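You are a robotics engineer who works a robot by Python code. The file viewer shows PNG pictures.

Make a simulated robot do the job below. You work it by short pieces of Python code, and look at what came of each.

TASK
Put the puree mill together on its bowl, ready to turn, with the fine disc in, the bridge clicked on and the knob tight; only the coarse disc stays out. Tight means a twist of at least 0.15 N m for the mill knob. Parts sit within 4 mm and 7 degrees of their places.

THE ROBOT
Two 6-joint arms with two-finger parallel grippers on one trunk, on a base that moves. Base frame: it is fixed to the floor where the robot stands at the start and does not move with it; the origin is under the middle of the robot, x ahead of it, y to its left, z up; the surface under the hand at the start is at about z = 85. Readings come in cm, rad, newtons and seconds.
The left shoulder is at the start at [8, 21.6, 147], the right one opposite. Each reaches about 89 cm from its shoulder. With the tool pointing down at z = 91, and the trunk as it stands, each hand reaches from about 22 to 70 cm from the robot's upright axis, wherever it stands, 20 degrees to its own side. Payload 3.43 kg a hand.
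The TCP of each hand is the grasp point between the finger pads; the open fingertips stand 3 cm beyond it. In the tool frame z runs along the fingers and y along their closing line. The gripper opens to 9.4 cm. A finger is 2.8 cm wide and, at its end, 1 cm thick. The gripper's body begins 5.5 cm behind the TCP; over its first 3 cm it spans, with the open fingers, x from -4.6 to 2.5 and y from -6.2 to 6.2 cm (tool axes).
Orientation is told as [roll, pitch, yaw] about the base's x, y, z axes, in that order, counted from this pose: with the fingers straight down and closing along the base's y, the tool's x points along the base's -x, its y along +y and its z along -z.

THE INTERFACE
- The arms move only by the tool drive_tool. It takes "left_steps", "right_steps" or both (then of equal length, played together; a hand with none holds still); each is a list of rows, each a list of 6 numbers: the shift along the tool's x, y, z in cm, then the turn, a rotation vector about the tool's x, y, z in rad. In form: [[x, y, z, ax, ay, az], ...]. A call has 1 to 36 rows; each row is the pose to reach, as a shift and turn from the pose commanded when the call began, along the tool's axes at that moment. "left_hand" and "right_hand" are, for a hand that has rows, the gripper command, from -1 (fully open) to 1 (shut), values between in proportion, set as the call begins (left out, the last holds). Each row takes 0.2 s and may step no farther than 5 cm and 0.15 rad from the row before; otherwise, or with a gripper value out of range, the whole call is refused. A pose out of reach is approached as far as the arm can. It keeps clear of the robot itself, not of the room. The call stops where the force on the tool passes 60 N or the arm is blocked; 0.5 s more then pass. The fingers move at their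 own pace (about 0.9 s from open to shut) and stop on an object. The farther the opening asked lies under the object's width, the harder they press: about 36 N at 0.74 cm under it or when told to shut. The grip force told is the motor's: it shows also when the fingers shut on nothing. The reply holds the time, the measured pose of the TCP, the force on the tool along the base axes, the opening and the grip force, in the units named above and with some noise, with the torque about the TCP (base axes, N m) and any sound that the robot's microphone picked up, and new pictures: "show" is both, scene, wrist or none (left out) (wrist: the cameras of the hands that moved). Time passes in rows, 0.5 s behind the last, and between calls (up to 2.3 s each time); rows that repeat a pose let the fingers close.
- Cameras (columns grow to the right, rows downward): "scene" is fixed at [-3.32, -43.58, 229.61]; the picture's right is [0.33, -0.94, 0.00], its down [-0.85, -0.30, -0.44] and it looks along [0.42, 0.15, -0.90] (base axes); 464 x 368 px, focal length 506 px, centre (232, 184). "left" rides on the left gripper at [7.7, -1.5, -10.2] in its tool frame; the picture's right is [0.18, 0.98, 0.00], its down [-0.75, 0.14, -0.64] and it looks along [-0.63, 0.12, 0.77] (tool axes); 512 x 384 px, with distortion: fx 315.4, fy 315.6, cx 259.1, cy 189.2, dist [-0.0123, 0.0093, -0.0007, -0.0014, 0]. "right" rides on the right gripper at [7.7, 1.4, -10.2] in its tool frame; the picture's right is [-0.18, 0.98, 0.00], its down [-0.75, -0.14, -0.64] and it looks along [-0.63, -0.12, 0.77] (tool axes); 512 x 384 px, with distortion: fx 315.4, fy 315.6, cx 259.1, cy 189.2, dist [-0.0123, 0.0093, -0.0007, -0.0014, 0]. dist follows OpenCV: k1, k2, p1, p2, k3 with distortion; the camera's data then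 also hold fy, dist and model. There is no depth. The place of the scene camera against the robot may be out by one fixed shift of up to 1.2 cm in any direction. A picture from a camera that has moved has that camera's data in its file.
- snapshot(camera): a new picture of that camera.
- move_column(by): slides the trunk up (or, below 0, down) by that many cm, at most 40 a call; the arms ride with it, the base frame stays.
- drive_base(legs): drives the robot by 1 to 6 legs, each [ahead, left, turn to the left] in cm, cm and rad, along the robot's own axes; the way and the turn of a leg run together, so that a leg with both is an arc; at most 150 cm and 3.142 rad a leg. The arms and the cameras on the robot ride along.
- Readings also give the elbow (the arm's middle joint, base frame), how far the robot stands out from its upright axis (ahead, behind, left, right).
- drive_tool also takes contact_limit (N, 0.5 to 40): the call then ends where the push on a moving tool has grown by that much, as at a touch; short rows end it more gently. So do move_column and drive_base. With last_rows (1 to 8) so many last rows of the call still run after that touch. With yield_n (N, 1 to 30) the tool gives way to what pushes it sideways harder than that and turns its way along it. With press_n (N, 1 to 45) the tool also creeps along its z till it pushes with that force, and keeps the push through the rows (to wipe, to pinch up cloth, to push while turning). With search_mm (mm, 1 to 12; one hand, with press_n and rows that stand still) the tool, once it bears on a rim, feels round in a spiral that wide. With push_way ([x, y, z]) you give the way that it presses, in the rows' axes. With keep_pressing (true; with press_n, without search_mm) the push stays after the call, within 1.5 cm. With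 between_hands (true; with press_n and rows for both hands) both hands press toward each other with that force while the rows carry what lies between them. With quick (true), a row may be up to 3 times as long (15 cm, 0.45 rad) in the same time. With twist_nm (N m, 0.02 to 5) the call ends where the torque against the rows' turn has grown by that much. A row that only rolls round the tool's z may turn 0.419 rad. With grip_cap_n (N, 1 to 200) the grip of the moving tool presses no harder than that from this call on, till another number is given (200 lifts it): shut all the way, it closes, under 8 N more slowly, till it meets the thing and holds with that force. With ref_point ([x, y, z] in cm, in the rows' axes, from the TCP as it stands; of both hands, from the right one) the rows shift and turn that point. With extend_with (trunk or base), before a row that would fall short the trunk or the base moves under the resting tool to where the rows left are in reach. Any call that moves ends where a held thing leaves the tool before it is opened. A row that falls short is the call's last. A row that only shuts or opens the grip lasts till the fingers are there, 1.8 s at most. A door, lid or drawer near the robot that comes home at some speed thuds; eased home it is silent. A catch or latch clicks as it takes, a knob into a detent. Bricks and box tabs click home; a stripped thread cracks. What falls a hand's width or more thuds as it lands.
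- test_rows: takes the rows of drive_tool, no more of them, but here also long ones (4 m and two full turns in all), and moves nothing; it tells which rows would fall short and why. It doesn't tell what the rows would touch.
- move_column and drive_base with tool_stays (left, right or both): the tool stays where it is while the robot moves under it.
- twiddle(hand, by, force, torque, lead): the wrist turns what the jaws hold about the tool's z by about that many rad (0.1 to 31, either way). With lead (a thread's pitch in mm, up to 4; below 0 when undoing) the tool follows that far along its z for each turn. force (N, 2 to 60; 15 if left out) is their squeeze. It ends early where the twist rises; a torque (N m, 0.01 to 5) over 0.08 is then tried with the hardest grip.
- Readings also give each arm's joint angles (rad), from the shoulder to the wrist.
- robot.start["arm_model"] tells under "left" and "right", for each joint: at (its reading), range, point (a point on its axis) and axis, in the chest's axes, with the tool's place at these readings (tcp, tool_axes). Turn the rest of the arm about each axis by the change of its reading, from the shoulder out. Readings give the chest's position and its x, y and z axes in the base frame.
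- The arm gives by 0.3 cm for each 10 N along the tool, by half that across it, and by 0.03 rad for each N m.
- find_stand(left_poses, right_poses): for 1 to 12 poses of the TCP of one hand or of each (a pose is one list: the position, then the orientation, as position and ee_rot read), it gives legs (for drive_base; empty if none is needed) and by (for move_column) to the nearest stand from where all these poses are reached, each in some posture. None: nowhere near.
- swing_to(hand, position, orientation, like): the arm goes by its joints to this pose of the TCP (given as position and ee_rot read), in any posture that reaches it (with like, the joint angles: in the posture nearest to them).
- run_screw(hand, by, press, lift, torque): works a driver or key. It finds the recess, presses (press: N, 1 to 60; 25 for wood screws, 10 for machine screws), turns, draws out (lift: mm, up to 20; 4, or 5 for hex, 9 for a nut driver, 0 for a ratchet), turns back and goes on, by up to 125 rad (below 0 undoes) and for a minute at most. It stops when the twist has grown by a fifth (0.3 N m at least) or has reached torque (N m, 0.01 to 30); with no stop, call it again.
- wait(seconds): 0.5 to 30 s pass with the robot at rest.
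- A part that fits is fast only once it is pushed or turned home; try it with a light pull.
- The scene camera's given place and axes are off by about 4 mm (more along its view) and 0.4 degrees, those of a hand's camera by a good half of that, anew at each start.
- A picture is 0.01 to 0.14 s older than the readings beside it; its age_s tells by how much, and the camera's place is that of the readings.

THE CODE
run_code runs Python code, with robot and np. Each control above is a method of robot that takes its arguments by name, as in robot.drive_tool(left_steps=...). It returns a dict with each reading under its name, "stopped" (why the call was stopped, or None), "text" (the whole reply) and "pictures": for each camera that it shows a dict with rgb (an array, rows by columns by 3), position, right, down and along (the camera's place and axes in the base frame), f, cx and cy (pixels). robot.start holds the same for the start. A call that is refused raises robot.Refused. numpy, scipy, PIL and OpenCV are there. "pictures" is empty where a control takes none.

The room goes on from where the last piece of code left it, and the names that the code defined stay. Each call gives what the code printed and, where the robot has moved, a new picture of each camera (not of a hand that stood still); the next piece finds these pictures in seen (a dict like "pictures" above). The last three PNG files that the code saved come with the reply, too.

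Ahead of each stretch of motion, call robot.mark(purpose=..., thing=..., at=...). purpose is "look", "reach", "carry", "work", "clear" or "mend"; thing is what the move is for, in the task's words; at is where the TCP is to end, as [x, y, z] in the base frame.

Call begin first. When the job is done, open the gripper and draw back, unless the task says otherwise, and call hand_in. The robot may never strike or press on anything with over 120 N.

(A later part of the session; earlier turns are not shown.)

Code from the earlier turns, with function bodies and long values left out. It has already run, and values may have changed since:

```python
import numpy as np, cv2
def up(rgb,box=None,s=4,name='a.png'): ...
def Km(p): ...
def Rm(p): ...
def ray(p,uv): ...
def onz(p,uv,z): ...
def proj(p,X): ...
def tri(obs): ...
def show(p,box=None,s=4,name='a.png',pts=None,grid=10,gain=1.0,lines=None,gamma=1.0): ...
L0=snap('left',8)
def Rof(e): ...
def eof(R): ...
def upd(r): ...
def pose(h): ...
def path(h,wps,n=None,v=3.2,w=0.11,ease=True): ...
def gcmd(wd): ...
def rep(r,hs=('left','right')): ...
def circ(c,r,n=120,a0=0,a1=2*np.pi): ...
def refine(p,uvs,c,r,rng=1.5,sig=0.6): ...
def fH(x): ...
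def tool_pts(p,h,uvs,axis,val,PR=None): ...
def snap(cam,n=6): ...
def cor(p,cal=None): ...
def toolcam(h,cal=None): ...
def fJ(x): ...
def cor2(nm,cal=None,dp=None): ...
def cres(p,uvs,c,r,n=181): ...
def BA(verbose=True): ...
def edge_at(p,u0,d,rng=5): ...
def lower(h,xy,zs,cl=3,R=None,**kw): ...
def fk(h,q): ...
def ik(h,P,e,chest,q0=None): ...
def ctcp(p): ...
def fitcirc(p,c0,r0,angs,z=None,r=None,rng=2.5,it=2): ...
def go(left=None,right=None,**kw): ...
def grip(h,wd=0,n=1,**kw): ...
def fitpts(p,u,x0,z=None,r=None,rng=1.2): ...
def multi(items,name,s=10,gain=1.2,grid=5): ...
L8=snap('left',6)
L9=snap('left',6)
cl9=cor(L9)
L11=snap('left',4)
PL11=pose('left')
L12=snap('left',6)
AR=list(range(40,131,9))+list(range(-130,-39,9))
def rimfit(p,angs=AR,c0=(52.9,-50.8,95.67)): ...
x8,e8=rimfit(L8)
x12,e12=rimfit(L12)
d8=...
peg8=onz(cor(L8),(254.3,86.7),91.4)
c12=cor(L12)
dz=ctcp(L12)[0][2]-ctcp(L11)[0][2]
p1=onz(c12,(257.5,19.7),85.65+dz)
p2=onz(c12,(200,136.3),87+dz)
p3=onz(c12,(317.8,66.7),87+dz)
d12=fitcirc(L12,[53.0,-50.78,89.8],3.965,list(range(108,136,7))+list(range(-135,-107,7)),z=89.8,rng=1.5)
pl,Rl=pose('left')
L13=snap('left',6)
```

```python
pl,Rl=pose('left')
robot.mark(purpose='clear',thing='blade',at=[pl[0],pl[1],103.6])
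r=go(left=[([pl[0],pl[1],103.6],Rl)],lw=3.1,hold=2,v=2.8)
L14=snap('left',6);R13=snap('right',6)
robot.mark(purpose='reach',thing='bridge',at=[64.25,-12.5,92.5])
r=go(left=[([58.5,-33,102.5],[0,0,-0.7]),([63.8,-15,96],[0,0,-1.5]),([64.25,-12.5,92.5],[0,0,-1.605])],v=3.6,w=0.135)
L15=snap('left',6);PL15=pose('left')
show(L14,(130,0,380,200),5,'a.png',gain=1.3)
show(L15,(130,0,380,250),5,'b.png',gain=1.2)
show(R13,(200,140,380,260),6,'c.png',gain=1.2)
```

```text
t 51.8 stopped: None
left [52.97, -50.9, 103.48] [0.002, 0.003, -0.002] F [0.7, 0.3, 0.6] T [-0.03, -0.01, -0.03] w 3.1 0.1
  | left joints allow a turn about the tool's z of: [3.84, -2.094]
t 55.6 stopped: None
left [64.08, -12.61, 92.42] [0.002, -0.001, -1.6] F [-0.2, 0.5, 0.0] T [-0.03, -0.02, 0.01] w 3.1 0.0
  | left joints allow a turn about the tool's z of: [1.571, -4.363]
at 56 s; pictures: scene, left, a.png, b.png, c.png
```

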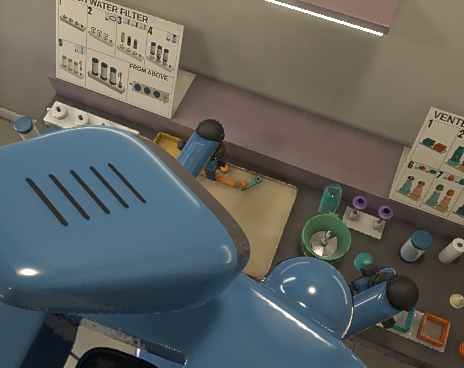

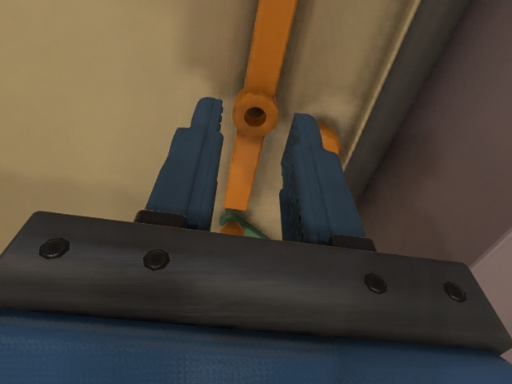

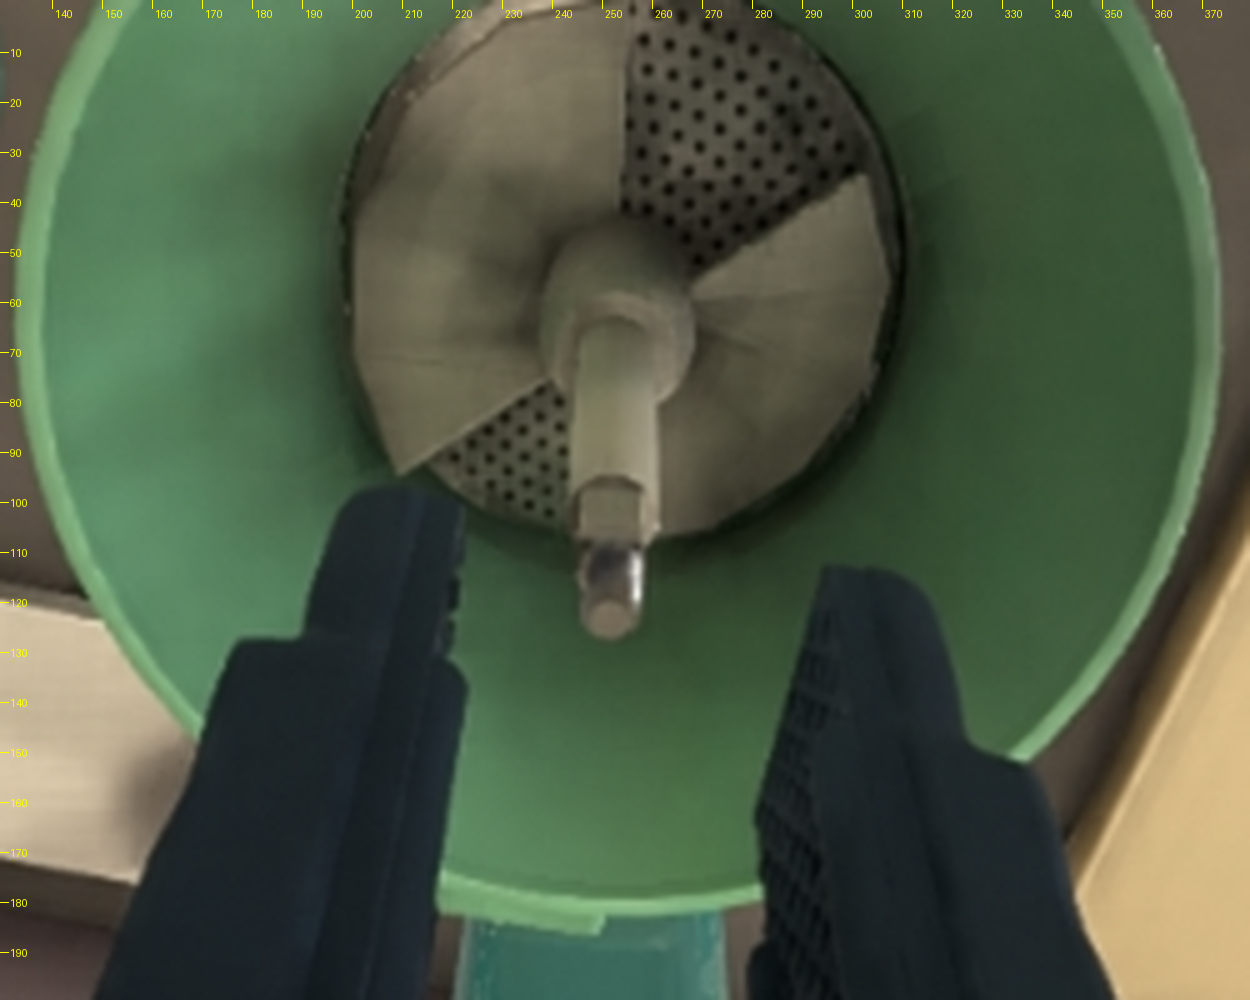

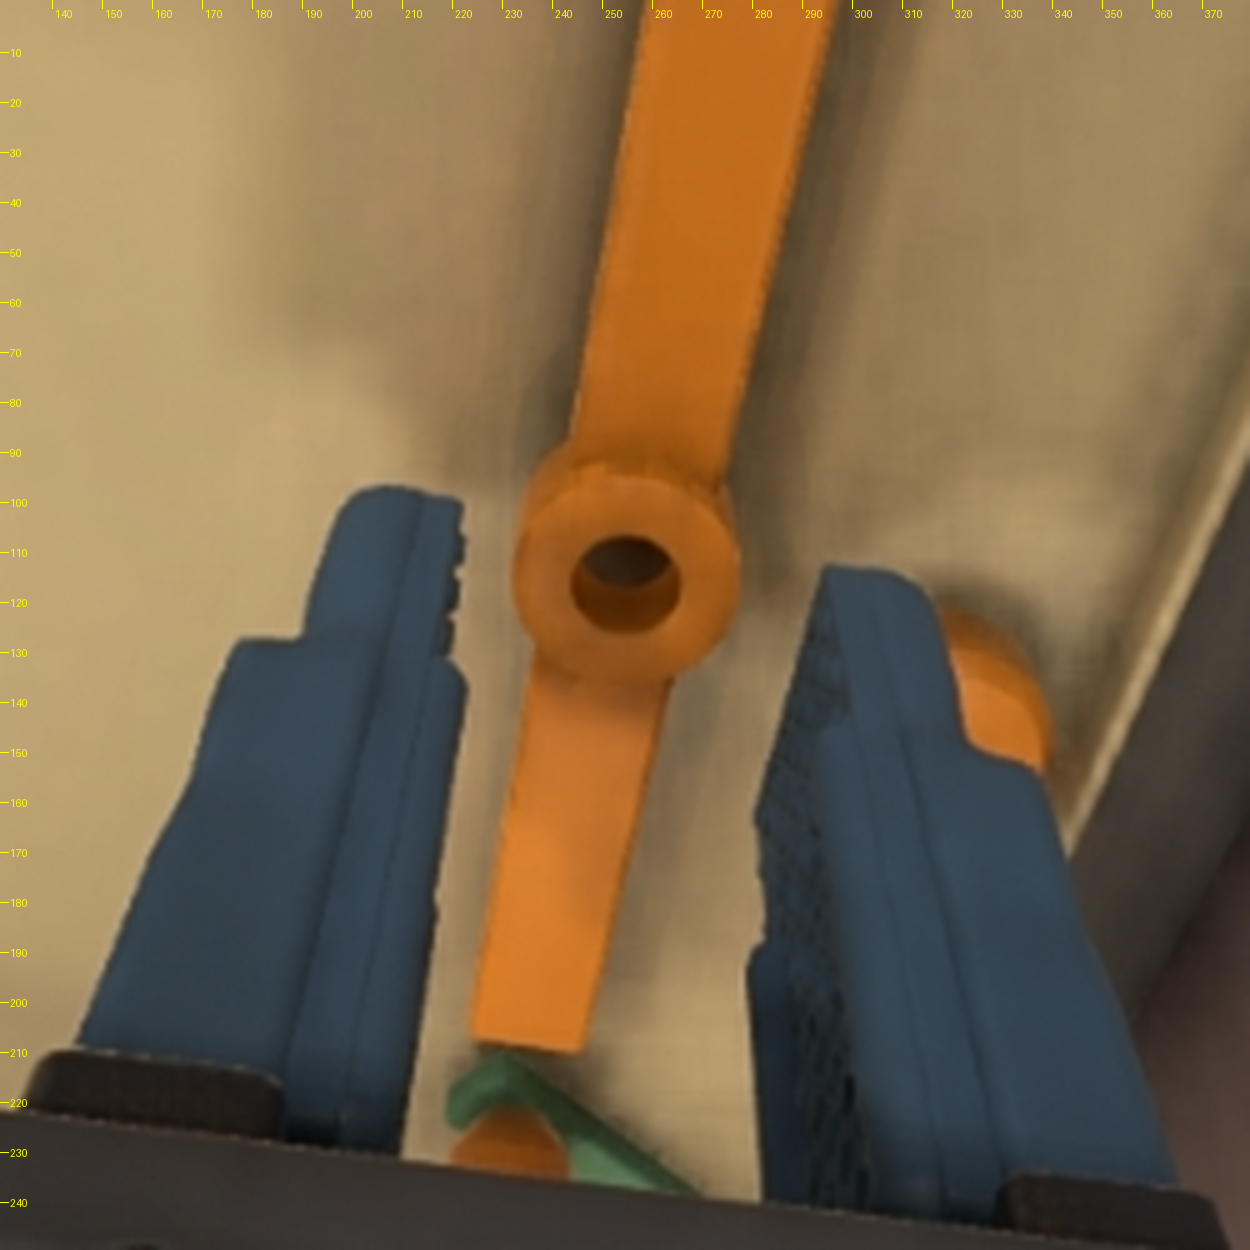

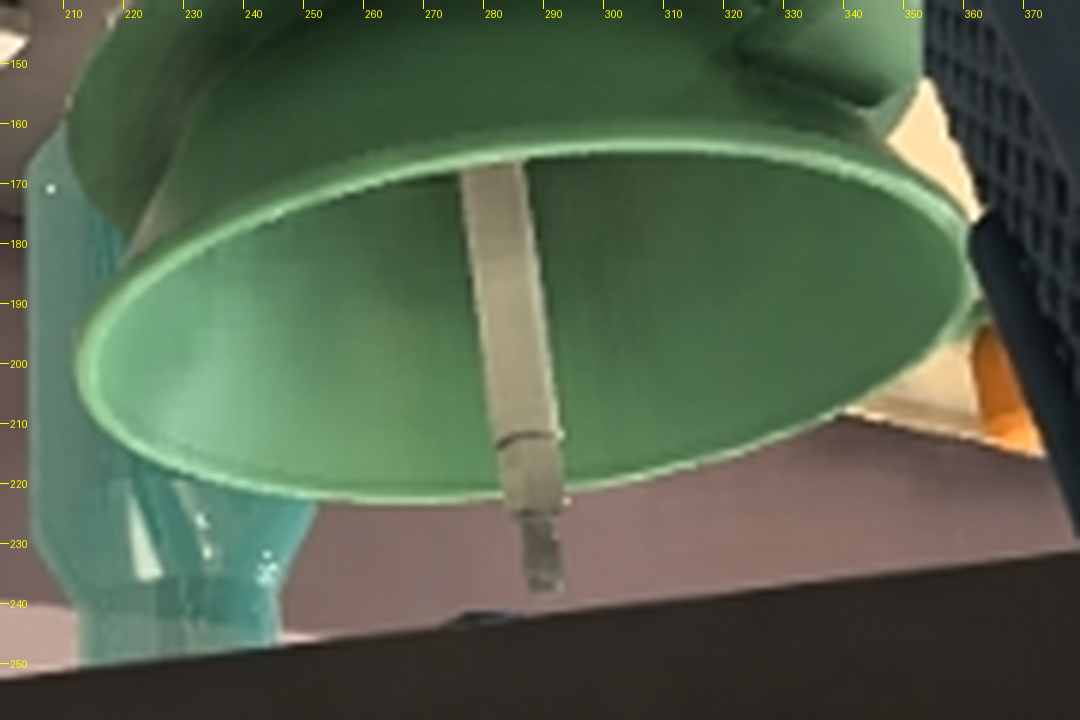

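```python
c15=cor(L15); ct,cR=ctcp(L15); print(ct,eof(cR))
uh=[(243.6,116),(247,109.5),(255,106.5),(262.5,109.5),(265.7,116.5),(262,123.5),(254.5,126.2),(247,123)]
hb,e=fitpts(L15,uh,[64.2,-12.7,87.35,.6],z=87.35,rng=0.8);print('hole',hb,e)
uo=[(232.3,115),(235,126),(268,133.5),(275,126),(277.8,115),(274,103)]
print('hub',fitpts(L15,uo,[64.2,-12.7,87.35,1.2],z=87.3,rng=0.8))
E=[onz(c15,u,86.95) for u in [(223.7,207.3),(246.2,210),(258.5,1),(296.7,1),(243.7,85),(275.5,88)]];print(np.array(E))
d=(E[2]+E[3])/2-(E[0]+E[1])/2;print('bar az',np.degrees(np.arctan2(d[1],d[0])),np.linalg.norm((E[0]+E[1])[:2]/2-hb[:2]))
print('knob top',tri([(cl9,(453,163.3)),(cor(L0),(177.2,127.8))]))
kn=fitpts(L9,[(431.3,158),(437,147.5),(449,142.5),(460,144.5)],[68.1,-14.8,85.3,1.35],z=85.3,rng=0);print(kn)
print('knob edge L15',[onz(c15,u,z) for u,z in [((320,121.3),85.3),((340,148),86.6),((331,141),86.8)]])
print('hole L9',onz(cl9,(510,130),87.35))
```

```text
[ 64.18  -12.841  92.459] [ 0.   0.  -1.6]
hole [ 64.254 -13.086  87.35    0.562] [ 0.2 -0.1 -0.1 -0.   0.1  0.  -0.1 -0. ]
hub (array([ 64.258, -13.099,  87.3  ,   1.192]), array([ 0.1, -0.1,  0. ,  0.1, -0.1,  0. ]))
[[ 63.203 -20.153  86.95 ]
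 [ 64.719 -20.172  86.95 ]
 [ 63.662  -7.947  86.95 ]
 [ 65.262  -7.694  86.95 ]
 [ 63.49  -11.662  86.95 ]
 [ 65.082 -11.568  86.95 ]]
bar az 87.67484377022588 7.082842667548594
knob top (array([ 68.282, -14.702,  86.684]), [array([-0.1,  0.6]), array([ 0. , -0.4])])
(array([ 68.216, -14.67 ,  85.3  ,   1.313]), array([-0.1,  0.3, -0.3,  0.1]))
knob edge L15 [array([ 68.288, -13.821,  85.3  ]), array([ 69.545, -14.681,  86.6  ]), array([ 68.808, -14.191,  86.8  ])]
hole L9 [ 64.123 -12.747  87.35 ]
at 56 s; pictures: none, as the robot has not moved
```

```python
pl,Rl=pose('left'); tgt=pl+np.array([64.23,-12.84,89.0])-ct
robot.mark(purpose='reach',thing='bridge',at=tgt.tolist())
r=go(left=[(tgt,Rl)],v=1.1)
L16=snap('left',4)
if np.linalg.norm(r['left_contact_force'])<3:
    r=grip('left')
L17=snap('left',6);PL17=pose('left')
multi([(L16,(190,60,330,240)),(L17,(190,60,330,240))],'a.png',s=5,gain=1.4,grid=10)
print(ctcp(L17)[0])
```

```text
t 56.7 stopped: None
left [64.08, -12.67, 88.89] [0.007, -0.002, -1.599] F [0.6, 0.8, 0.1] T [0.0, -0.03, 0.03] w 3.1 0.1
  | left joints allow a turn about the tool's z of: [1.571, -4.363]
t 57.7 stopped: None
left [64.15, -12.54, 89.01] [0.007, -0.002, -1.599] F [-0.2, 0.2, -0.6] T [0.03, 0.0, 0.04] w 2.33 35.9
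  | left joints allow a turn about the tool's z of: [1.571, -4.363]
[ 64.2   -12.868  88.957]
at 58 s; pictures: scene, left, a.png
```

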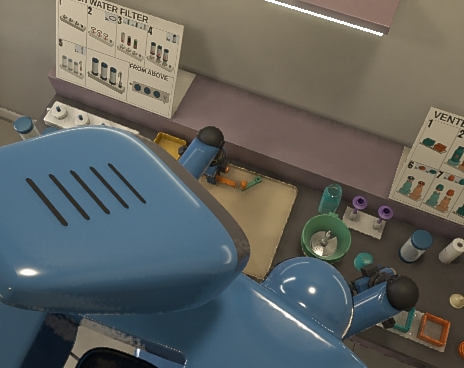

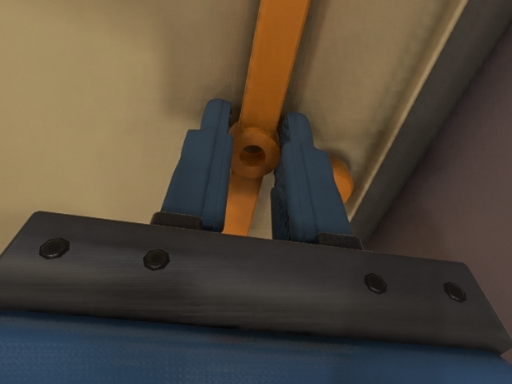

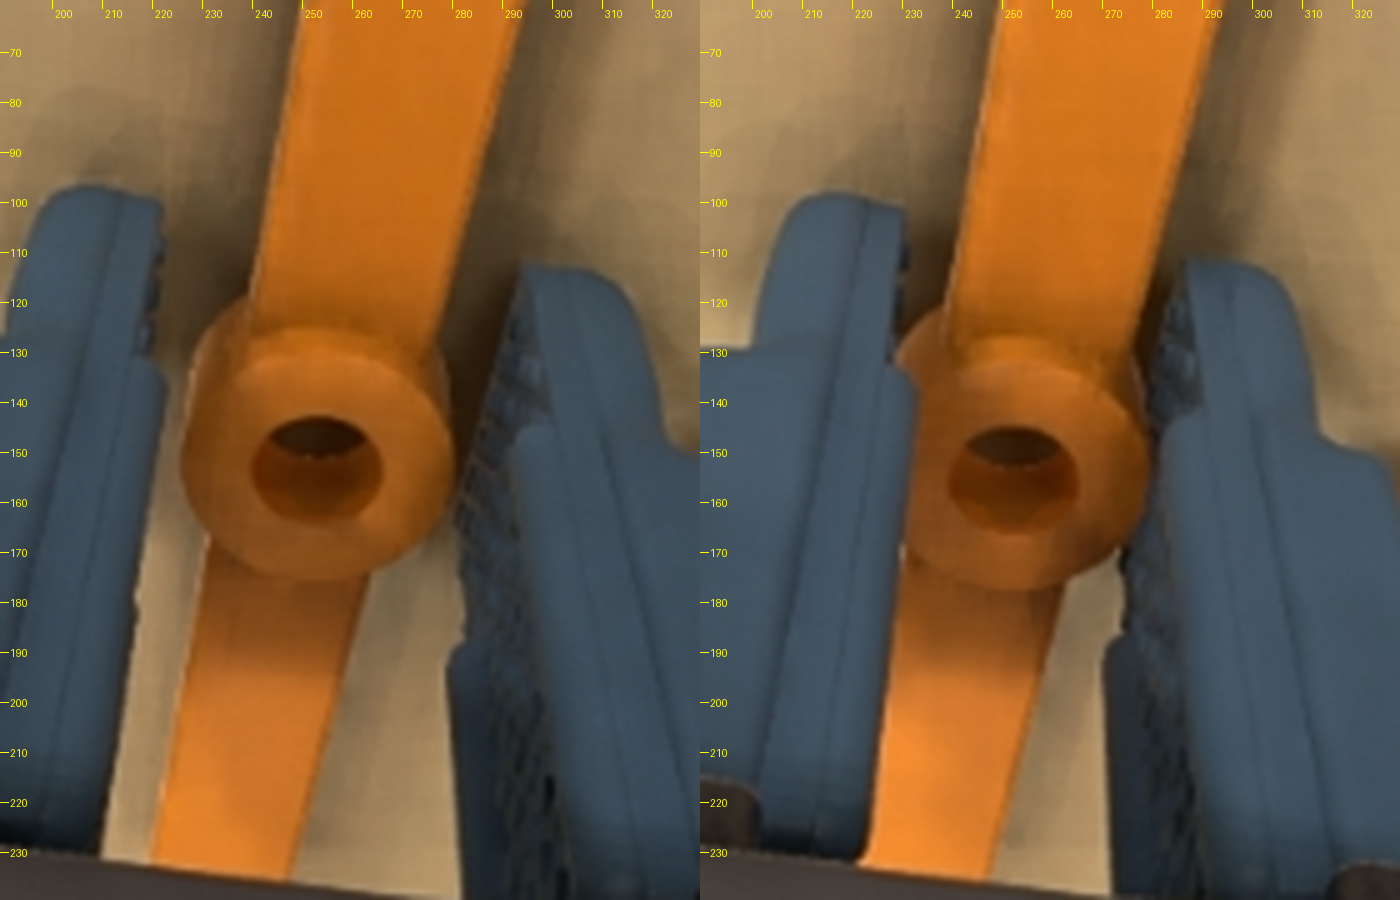

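```python
c14=cor(L14);print('tip',tri([(c14,(251.3,123.5)),(cor(R13),(290.2,237))]),onz(c14,(251.3,123.5),99.35),rimfit(L14,list(range(10,120,9))+list(range(-120,-40,9))))
c17=cor(L17);ct17,cR17=ctcp(L17)
hb17=onz(c17,(252.3,155.5),87.35);offB=cR17.T@(hb17-ct17);print(hb17,offB)
pl,Rl=pose('left')
tgt=np.array([52.95,-50.68,103.2])
robot.mark(purpose='carry',thing='bridge',at=tgt.tolist())
r=go(left=[([63.8,-13,94],Rl),([58,-31,103],Rl),([53.6,-47,104.5],Rl),(tgt,Rl)],v=3.4)
L18=snap('left',6);PL18=pose('left');R14=snap('right',6)
show(L18,(130,0,380,250),5,'a.png',gain=1.3)
show(R14,(190,140,380,260),6,'b.png',gain=1.2)
print(ctcp(L18)[0])
```

```text
tip (array([ 52.962, -50.997,  99.553]), [array([-0.4,  0.3]), array([ 0.2, -0.1])]) [ 53.05  -50.968  99.35 ] (array([ 52.965, -50.893,  95.565,   6.8  ]), np.float64(1.3))
[ 64.208 -13.173  87.35 ] [-0.304  0.014  1.607]
t 61.7 stopped: None
left [52.86, -50.85, 103.15] [0.007, -0.002, -1.599] F [-1.0, 0.6, 0.0] T [0.0, 0.0, 0.0] w 2.33 36.2
  | left joints allow a turn about the tool's z of: [2.269, -3.665]
[ 52.987 -50.92  102.984]
at 62 s; pictures: scene, left, a.png, b.png
```

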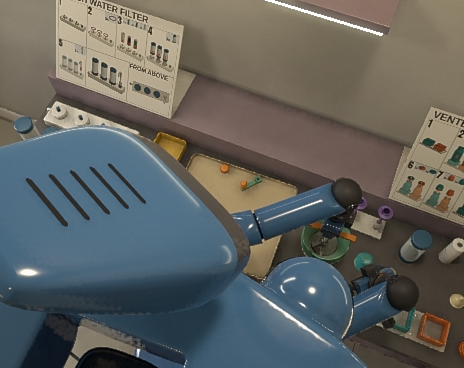

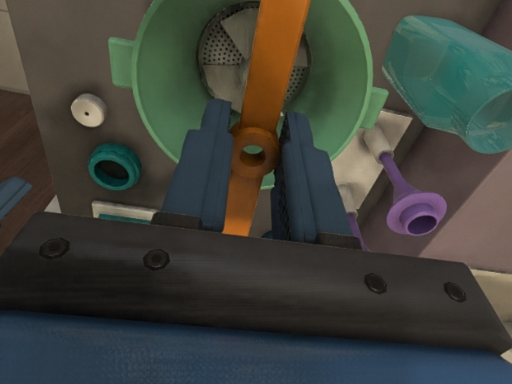

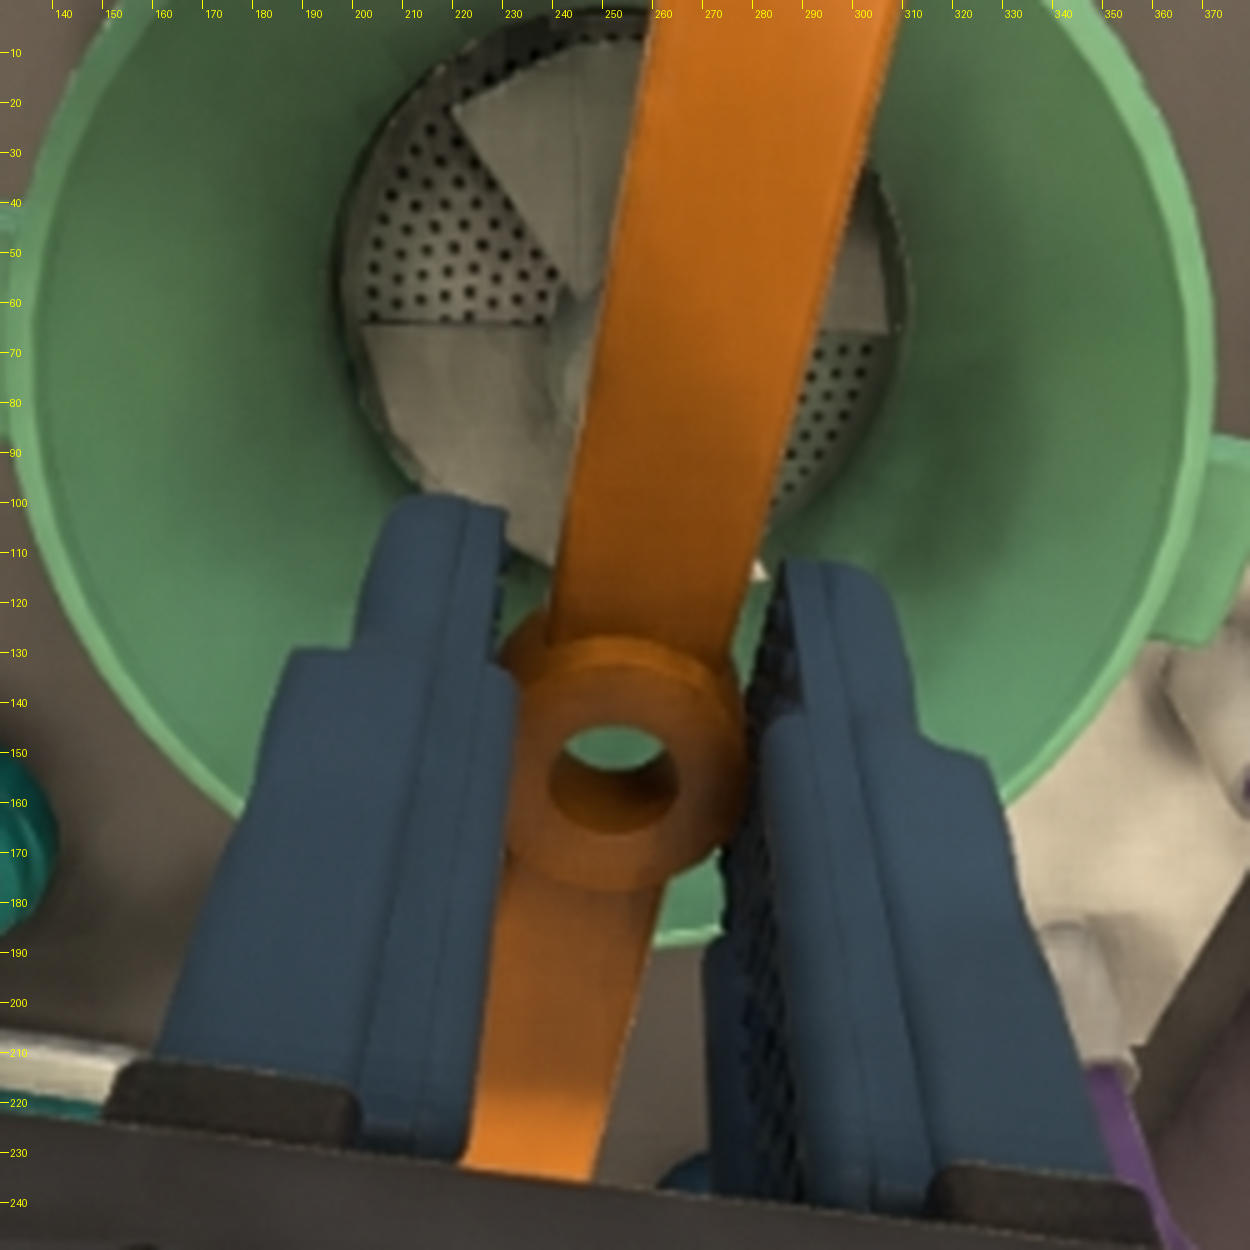

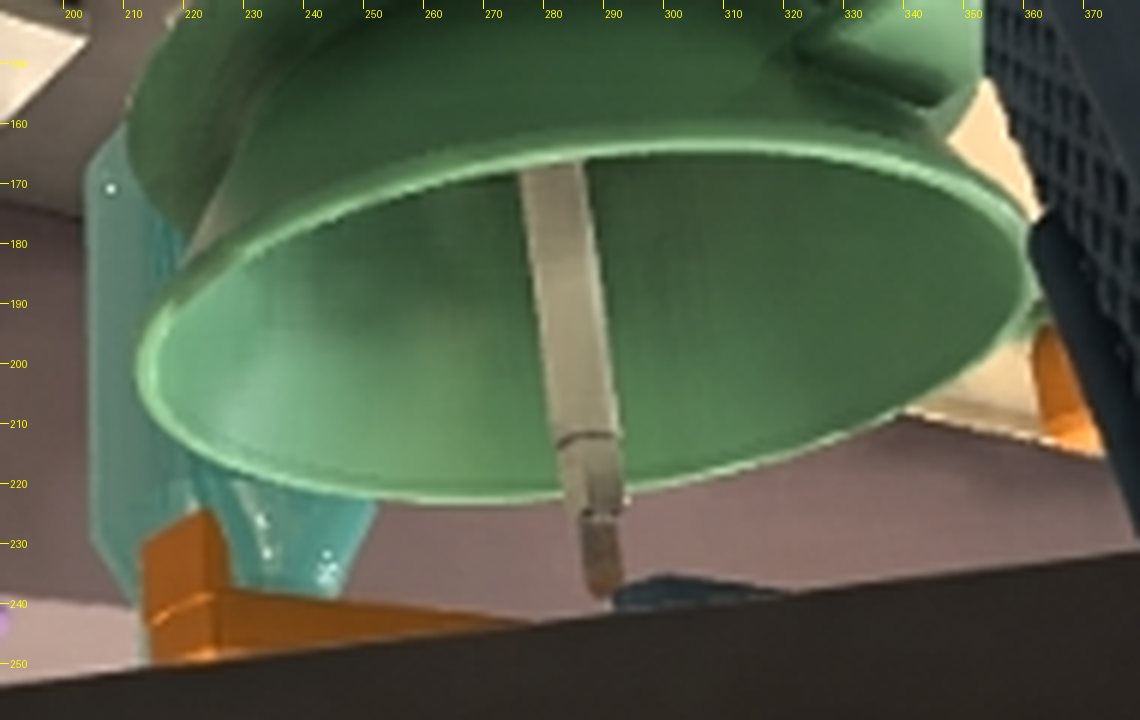

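```python
c18=cor(L18);ct18,cR18=ctcp(L18)
x18=rimfit(L18,list(range(-50,30,7))+list(range(150,226,7))+[-85,-88],c0=(52.95,-51,95.6));print(x18)
zb=89.65+0.4
q1=onz(c18,(201.5,64.5),zb);q2=onz(c18,(307,66),zb);print(q1,q2,(q1+q2)/2,np.degrees(np.arctan2(*(q2-q1)[1::-1])))
print(fitcirc(L18,[53.0,-51,89.7],3.965,list(range(-5,36,8))+list(range(140,200,8)),z=89.7,rng=1.5))
hole=ct18+cR18@offB;print('hole',hole,onz(c18,(252.3,155.5),hole[2]))
print('L14 blade',(onz(c14,(209,94.3),91.4)+onz(c14,(302.5,34),91.4))/2)
show(L18,(110,0,400,200),4,'a.png',gain=1.3,lines=[proj(c18,circ(x18[0][:3],6.8))])
```

```text
(array([ 52.931, -51.294,  95.51 ,   6.8  ]), np.float64(1.6))
[ 49.306 -51.727  90.05 ] [ 56.714 -50.658  90.05 ] [ 53.01  -51.193  90.05 ] 8.206998569508471
(array([ 53.007, -51.196,  89.7  ,   4.016]), array([ 0.4,  0.2,  0.3,  0.1, -0.7, -1.1,  1.3,  0.2, -0.1, -0.1, -0.1,  0.1, -0.3, -0.1]))
hole [ 52.996 -51.224 101.376] [ 52.996 -51.224 101.376]
L14 blade [ 52.939 -50.996  91.4  ]
at 62 s; pictures: a.png
```

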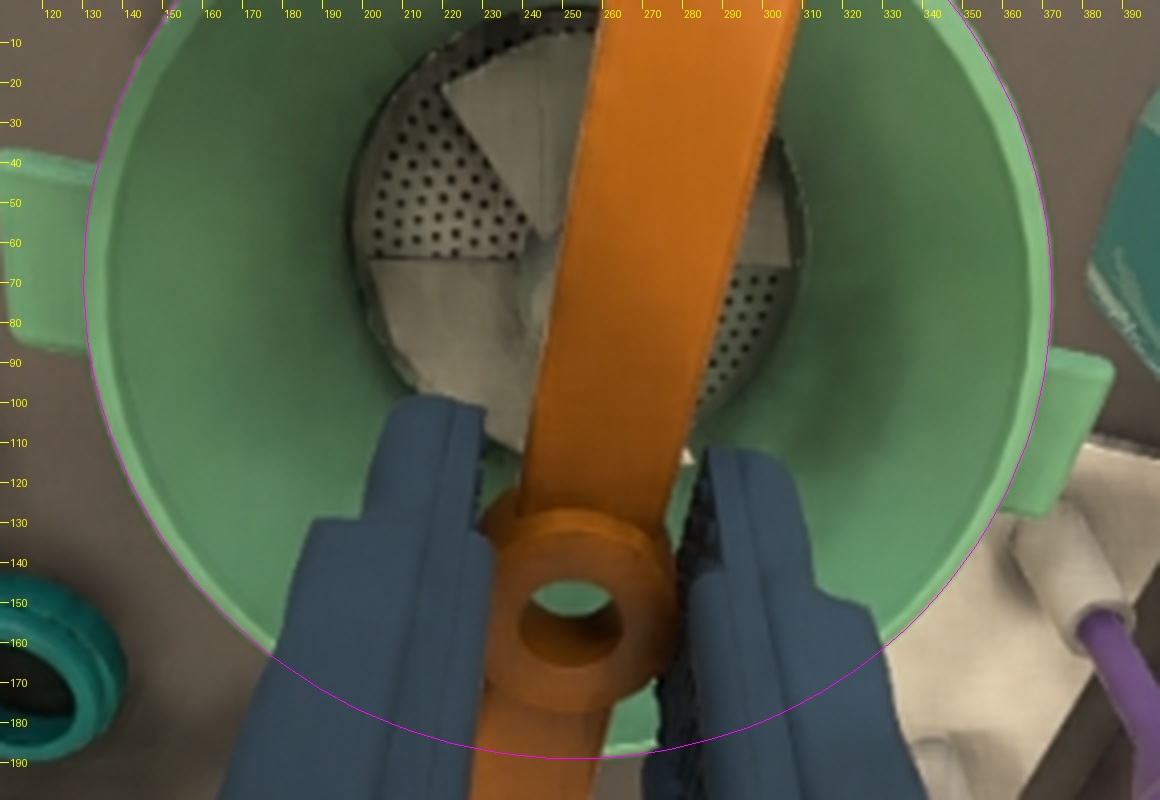

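```python
pl,Rl=pose('left')
robot.mark(purpose='carry',thing='bridge',at=[pl[0],pl[1],101.2])
r=lower('left',pl[:2]+[-0.01,-0.03],pl[2]-np.array([0.4,0.8,1.2,1.6,1.9]),cl=3)
L19=snap('left',6);PL19=pose('left');R15=snap('right',6)
c19=cor(L19);ct19,cR19=ctcp(L19);print(ct19,ct19+cR19@offB)
show(L19,(215,115,290,190),14,'a.png',gain=2.0,grid=5)
show(R15,(190,140,380,260),6,'b.png',gain=1.2)
```

```text
t 63.1 stopped: None
left [52.82, -50.85, 101.27] [0.007, -0.002, -1.599] F [0.2, -0.1, 0.1] T [-0.01, 0.0, -0.02] w 2.33 36.8
  | left joints allow a turn about the tool's z of: [2.269, -3.665]
[ 53.031 -51.027 101.238] [ 53.041 -51.333  99.631]
at 63 s; pictures: scene, left, a.png, b.png
```

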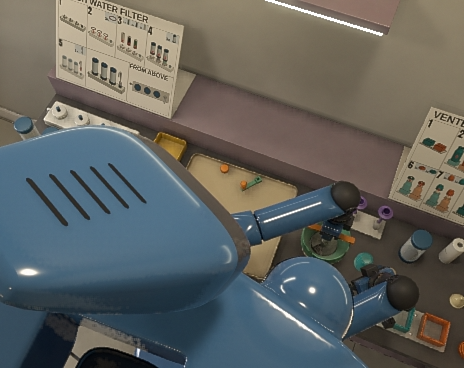

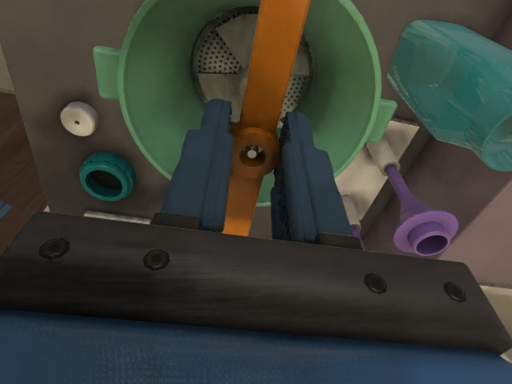

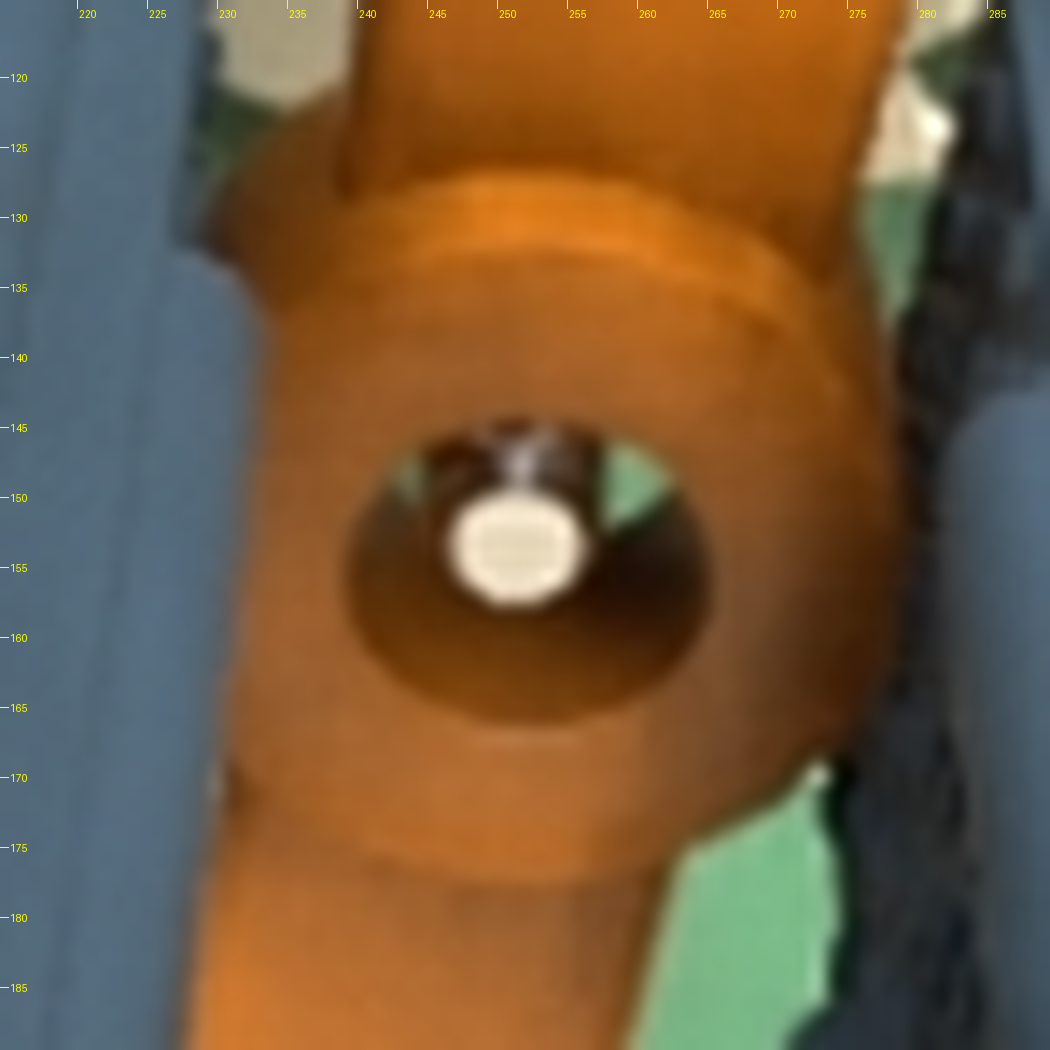

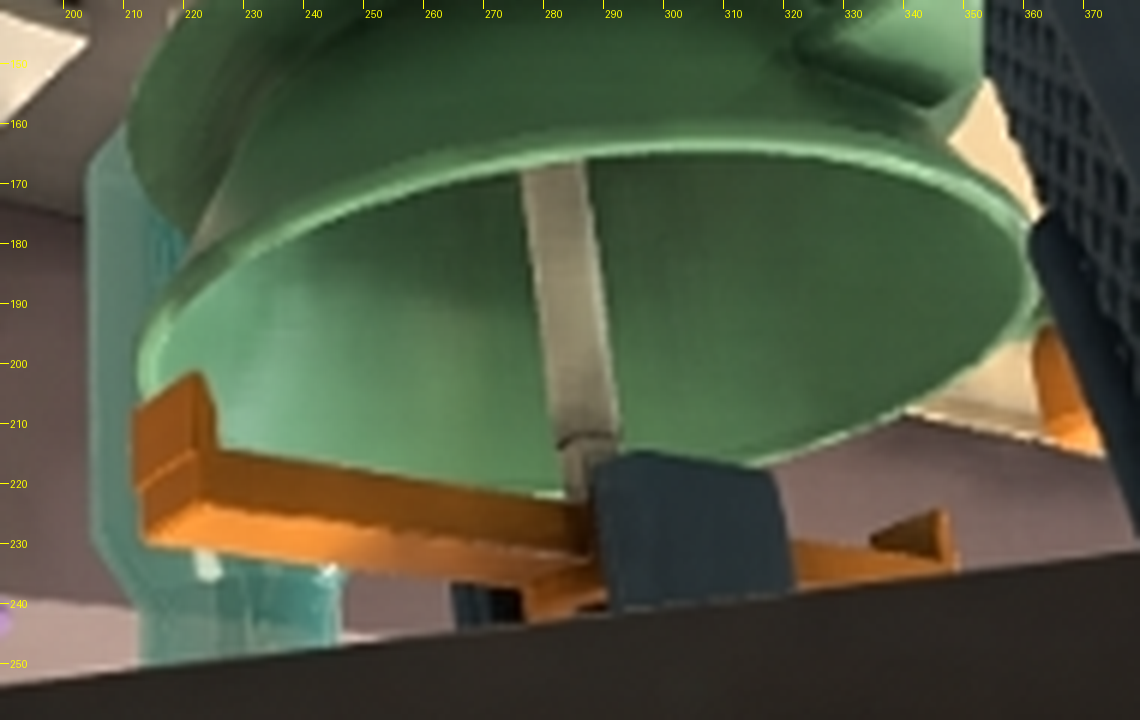

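```python
pl,Rl=pose('left')
robot.mark(purpose='carry',thing='bridge',at=[pl[0],pl[1],98.3])
r=lower('left',pl[:2]+[-0.03,0.0],pl[2]-np.array([0.3,0.6,0.9,1.2,1.5,1.75,2.0,2.2,2.4,2.6,2.8,2.95,3.1,3.25]),cl=5)
L20=snap('left',6);PL20=pose('left');R16=snap('right',6)
c20=cor(L20);ct20,cR20=ctcp(L20);print(ct20,ct20+cR20@offB)
show(L20,(180,80,330,240),7,'a.png',gain=1.6,grid=10)
show(R16,(190,140,380,260),6,'b.png',gain=1.2)
```

```text
t 66.1 stopped: stopped in row 12 (left hand): the force on the tool changed by as much as was asked; the commanded pose now lies on the row's line, as far along as the tool got
left [52.79, -50.67, 98.69] [0.005, -0.001, -1.599] F [0.1, -0.1, -0.6] T [0.05, -0.02, 0.03] w 2.33 36.2
  | left joints allow a turn about the tool's z of: [2.269, -3.665]
  | heard: snap
  | stopped in row 12 (left hand): the force on the tool changed by as much as was asked; the commanded pose now lies on the row's line, as far along as the tool got
[ 52.912 -51.038  98.781] [ 52.921 -51.342  97.174]
at 66 s; pictures: scene, left, a.png, b.png
```

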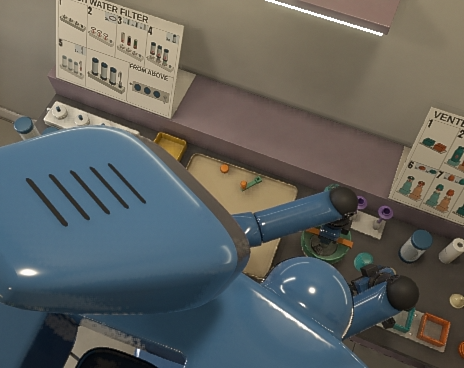

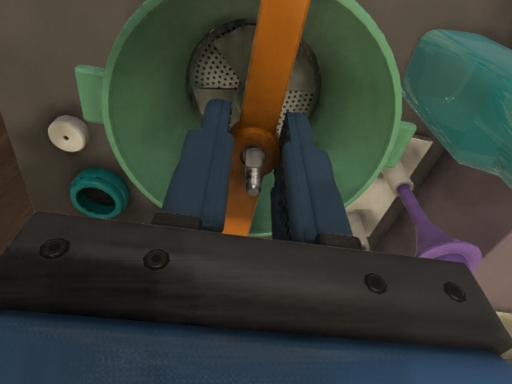

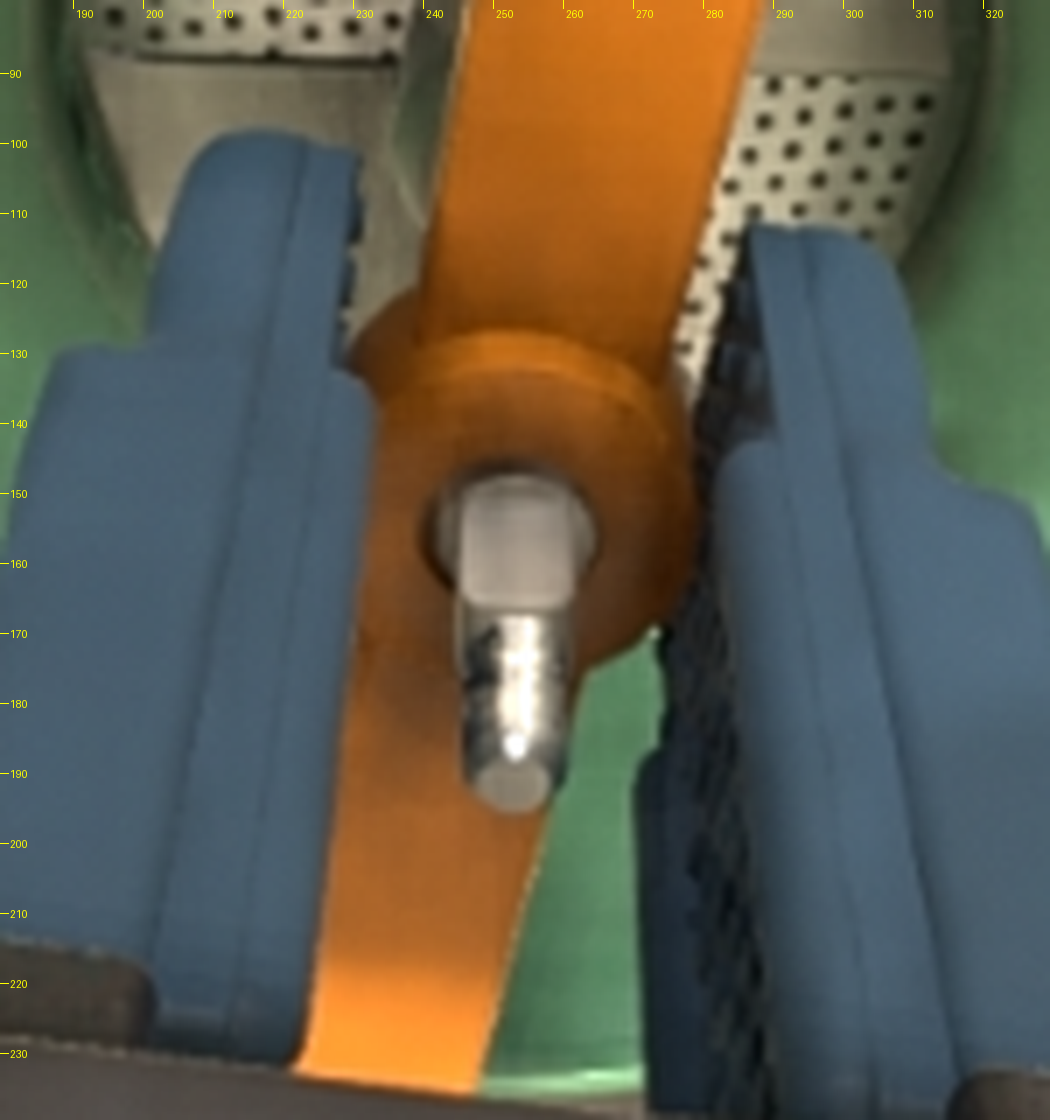

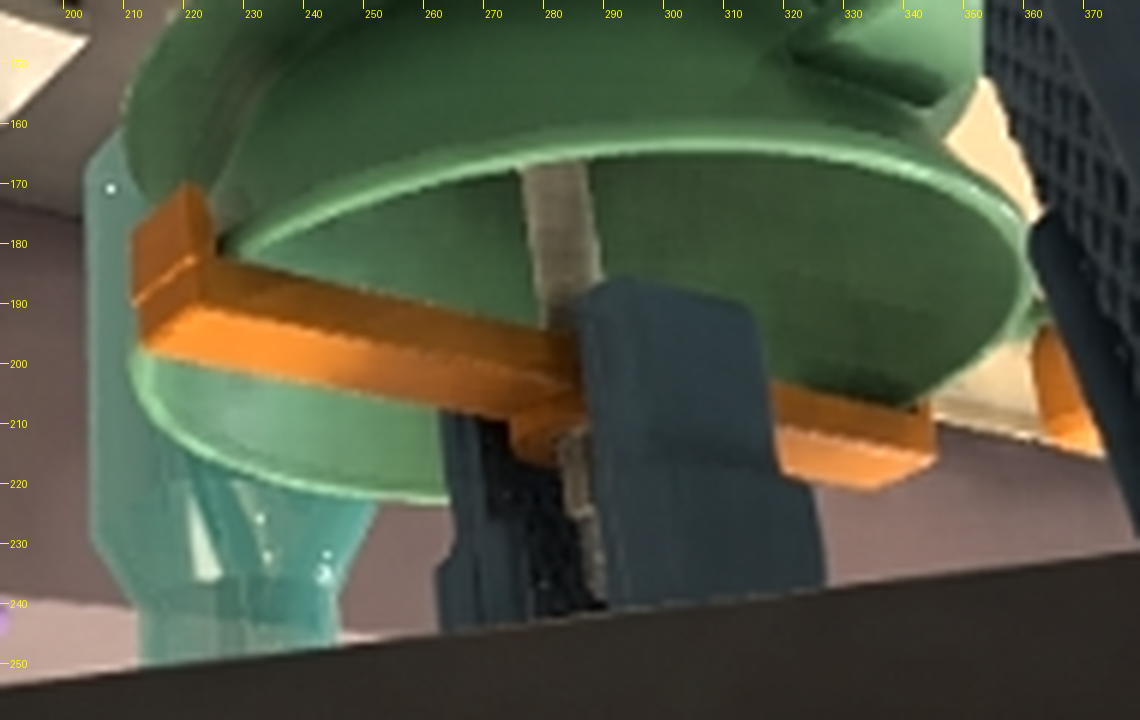

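```python
pl,Rl=pose('left')
robot.mark(purpose='work',thing='bridge',at=[pl[0],pl[1],98.3])
r=lower('left',pl[:2],pl[2]-np.array([0.12,0.24,0.36,0.48,0.6,0.72,0.84,0.96]),cl=14)
L21=snap('left',6);PL21=pose('left');R17=snap('right',6)
c21=cor(L21);ct21,cR21=ctcp(L21);print(ct21,ct21+cR21@offB)
show(L21,(180,80,330,240),6,'a.png',gain=1.6,grid=10)
multi([(R16,(200,155,250,210)),(R17,(200,155,250,210))],'b.png',s=12,gain=1.3)
multi([(R16,(310,180,365,230)),(R17,(310,180,365,230))],'c.png',s=12,gain=1.3)
```

```text
t 68.1 stopped: stopped in row 8 (left hand): the force on the tool changed by as much as was asked; the commanded pose now lies on the row's line, as far along as the tool got
left [52.8, -50.71, 98.7] [0.005, -0.001, -1.599] F [-1.0, 1.3, 0.0] T [0.01, 0.01, -0.01] w 2.33 35.9
  | left joints allow a turn about the tool's z of: [2.269, -3.665]
  | stopped in row 8 (left hand): the force on the tool changed by as much as was asked; the commanded pose now lies on the row's line, as far along as the tool got
[ 52.921 -51.083  98.786] [ 52.929 -51.386  97.178]
at 68 s; pictures: scene, a.png, b.png, c.png
```

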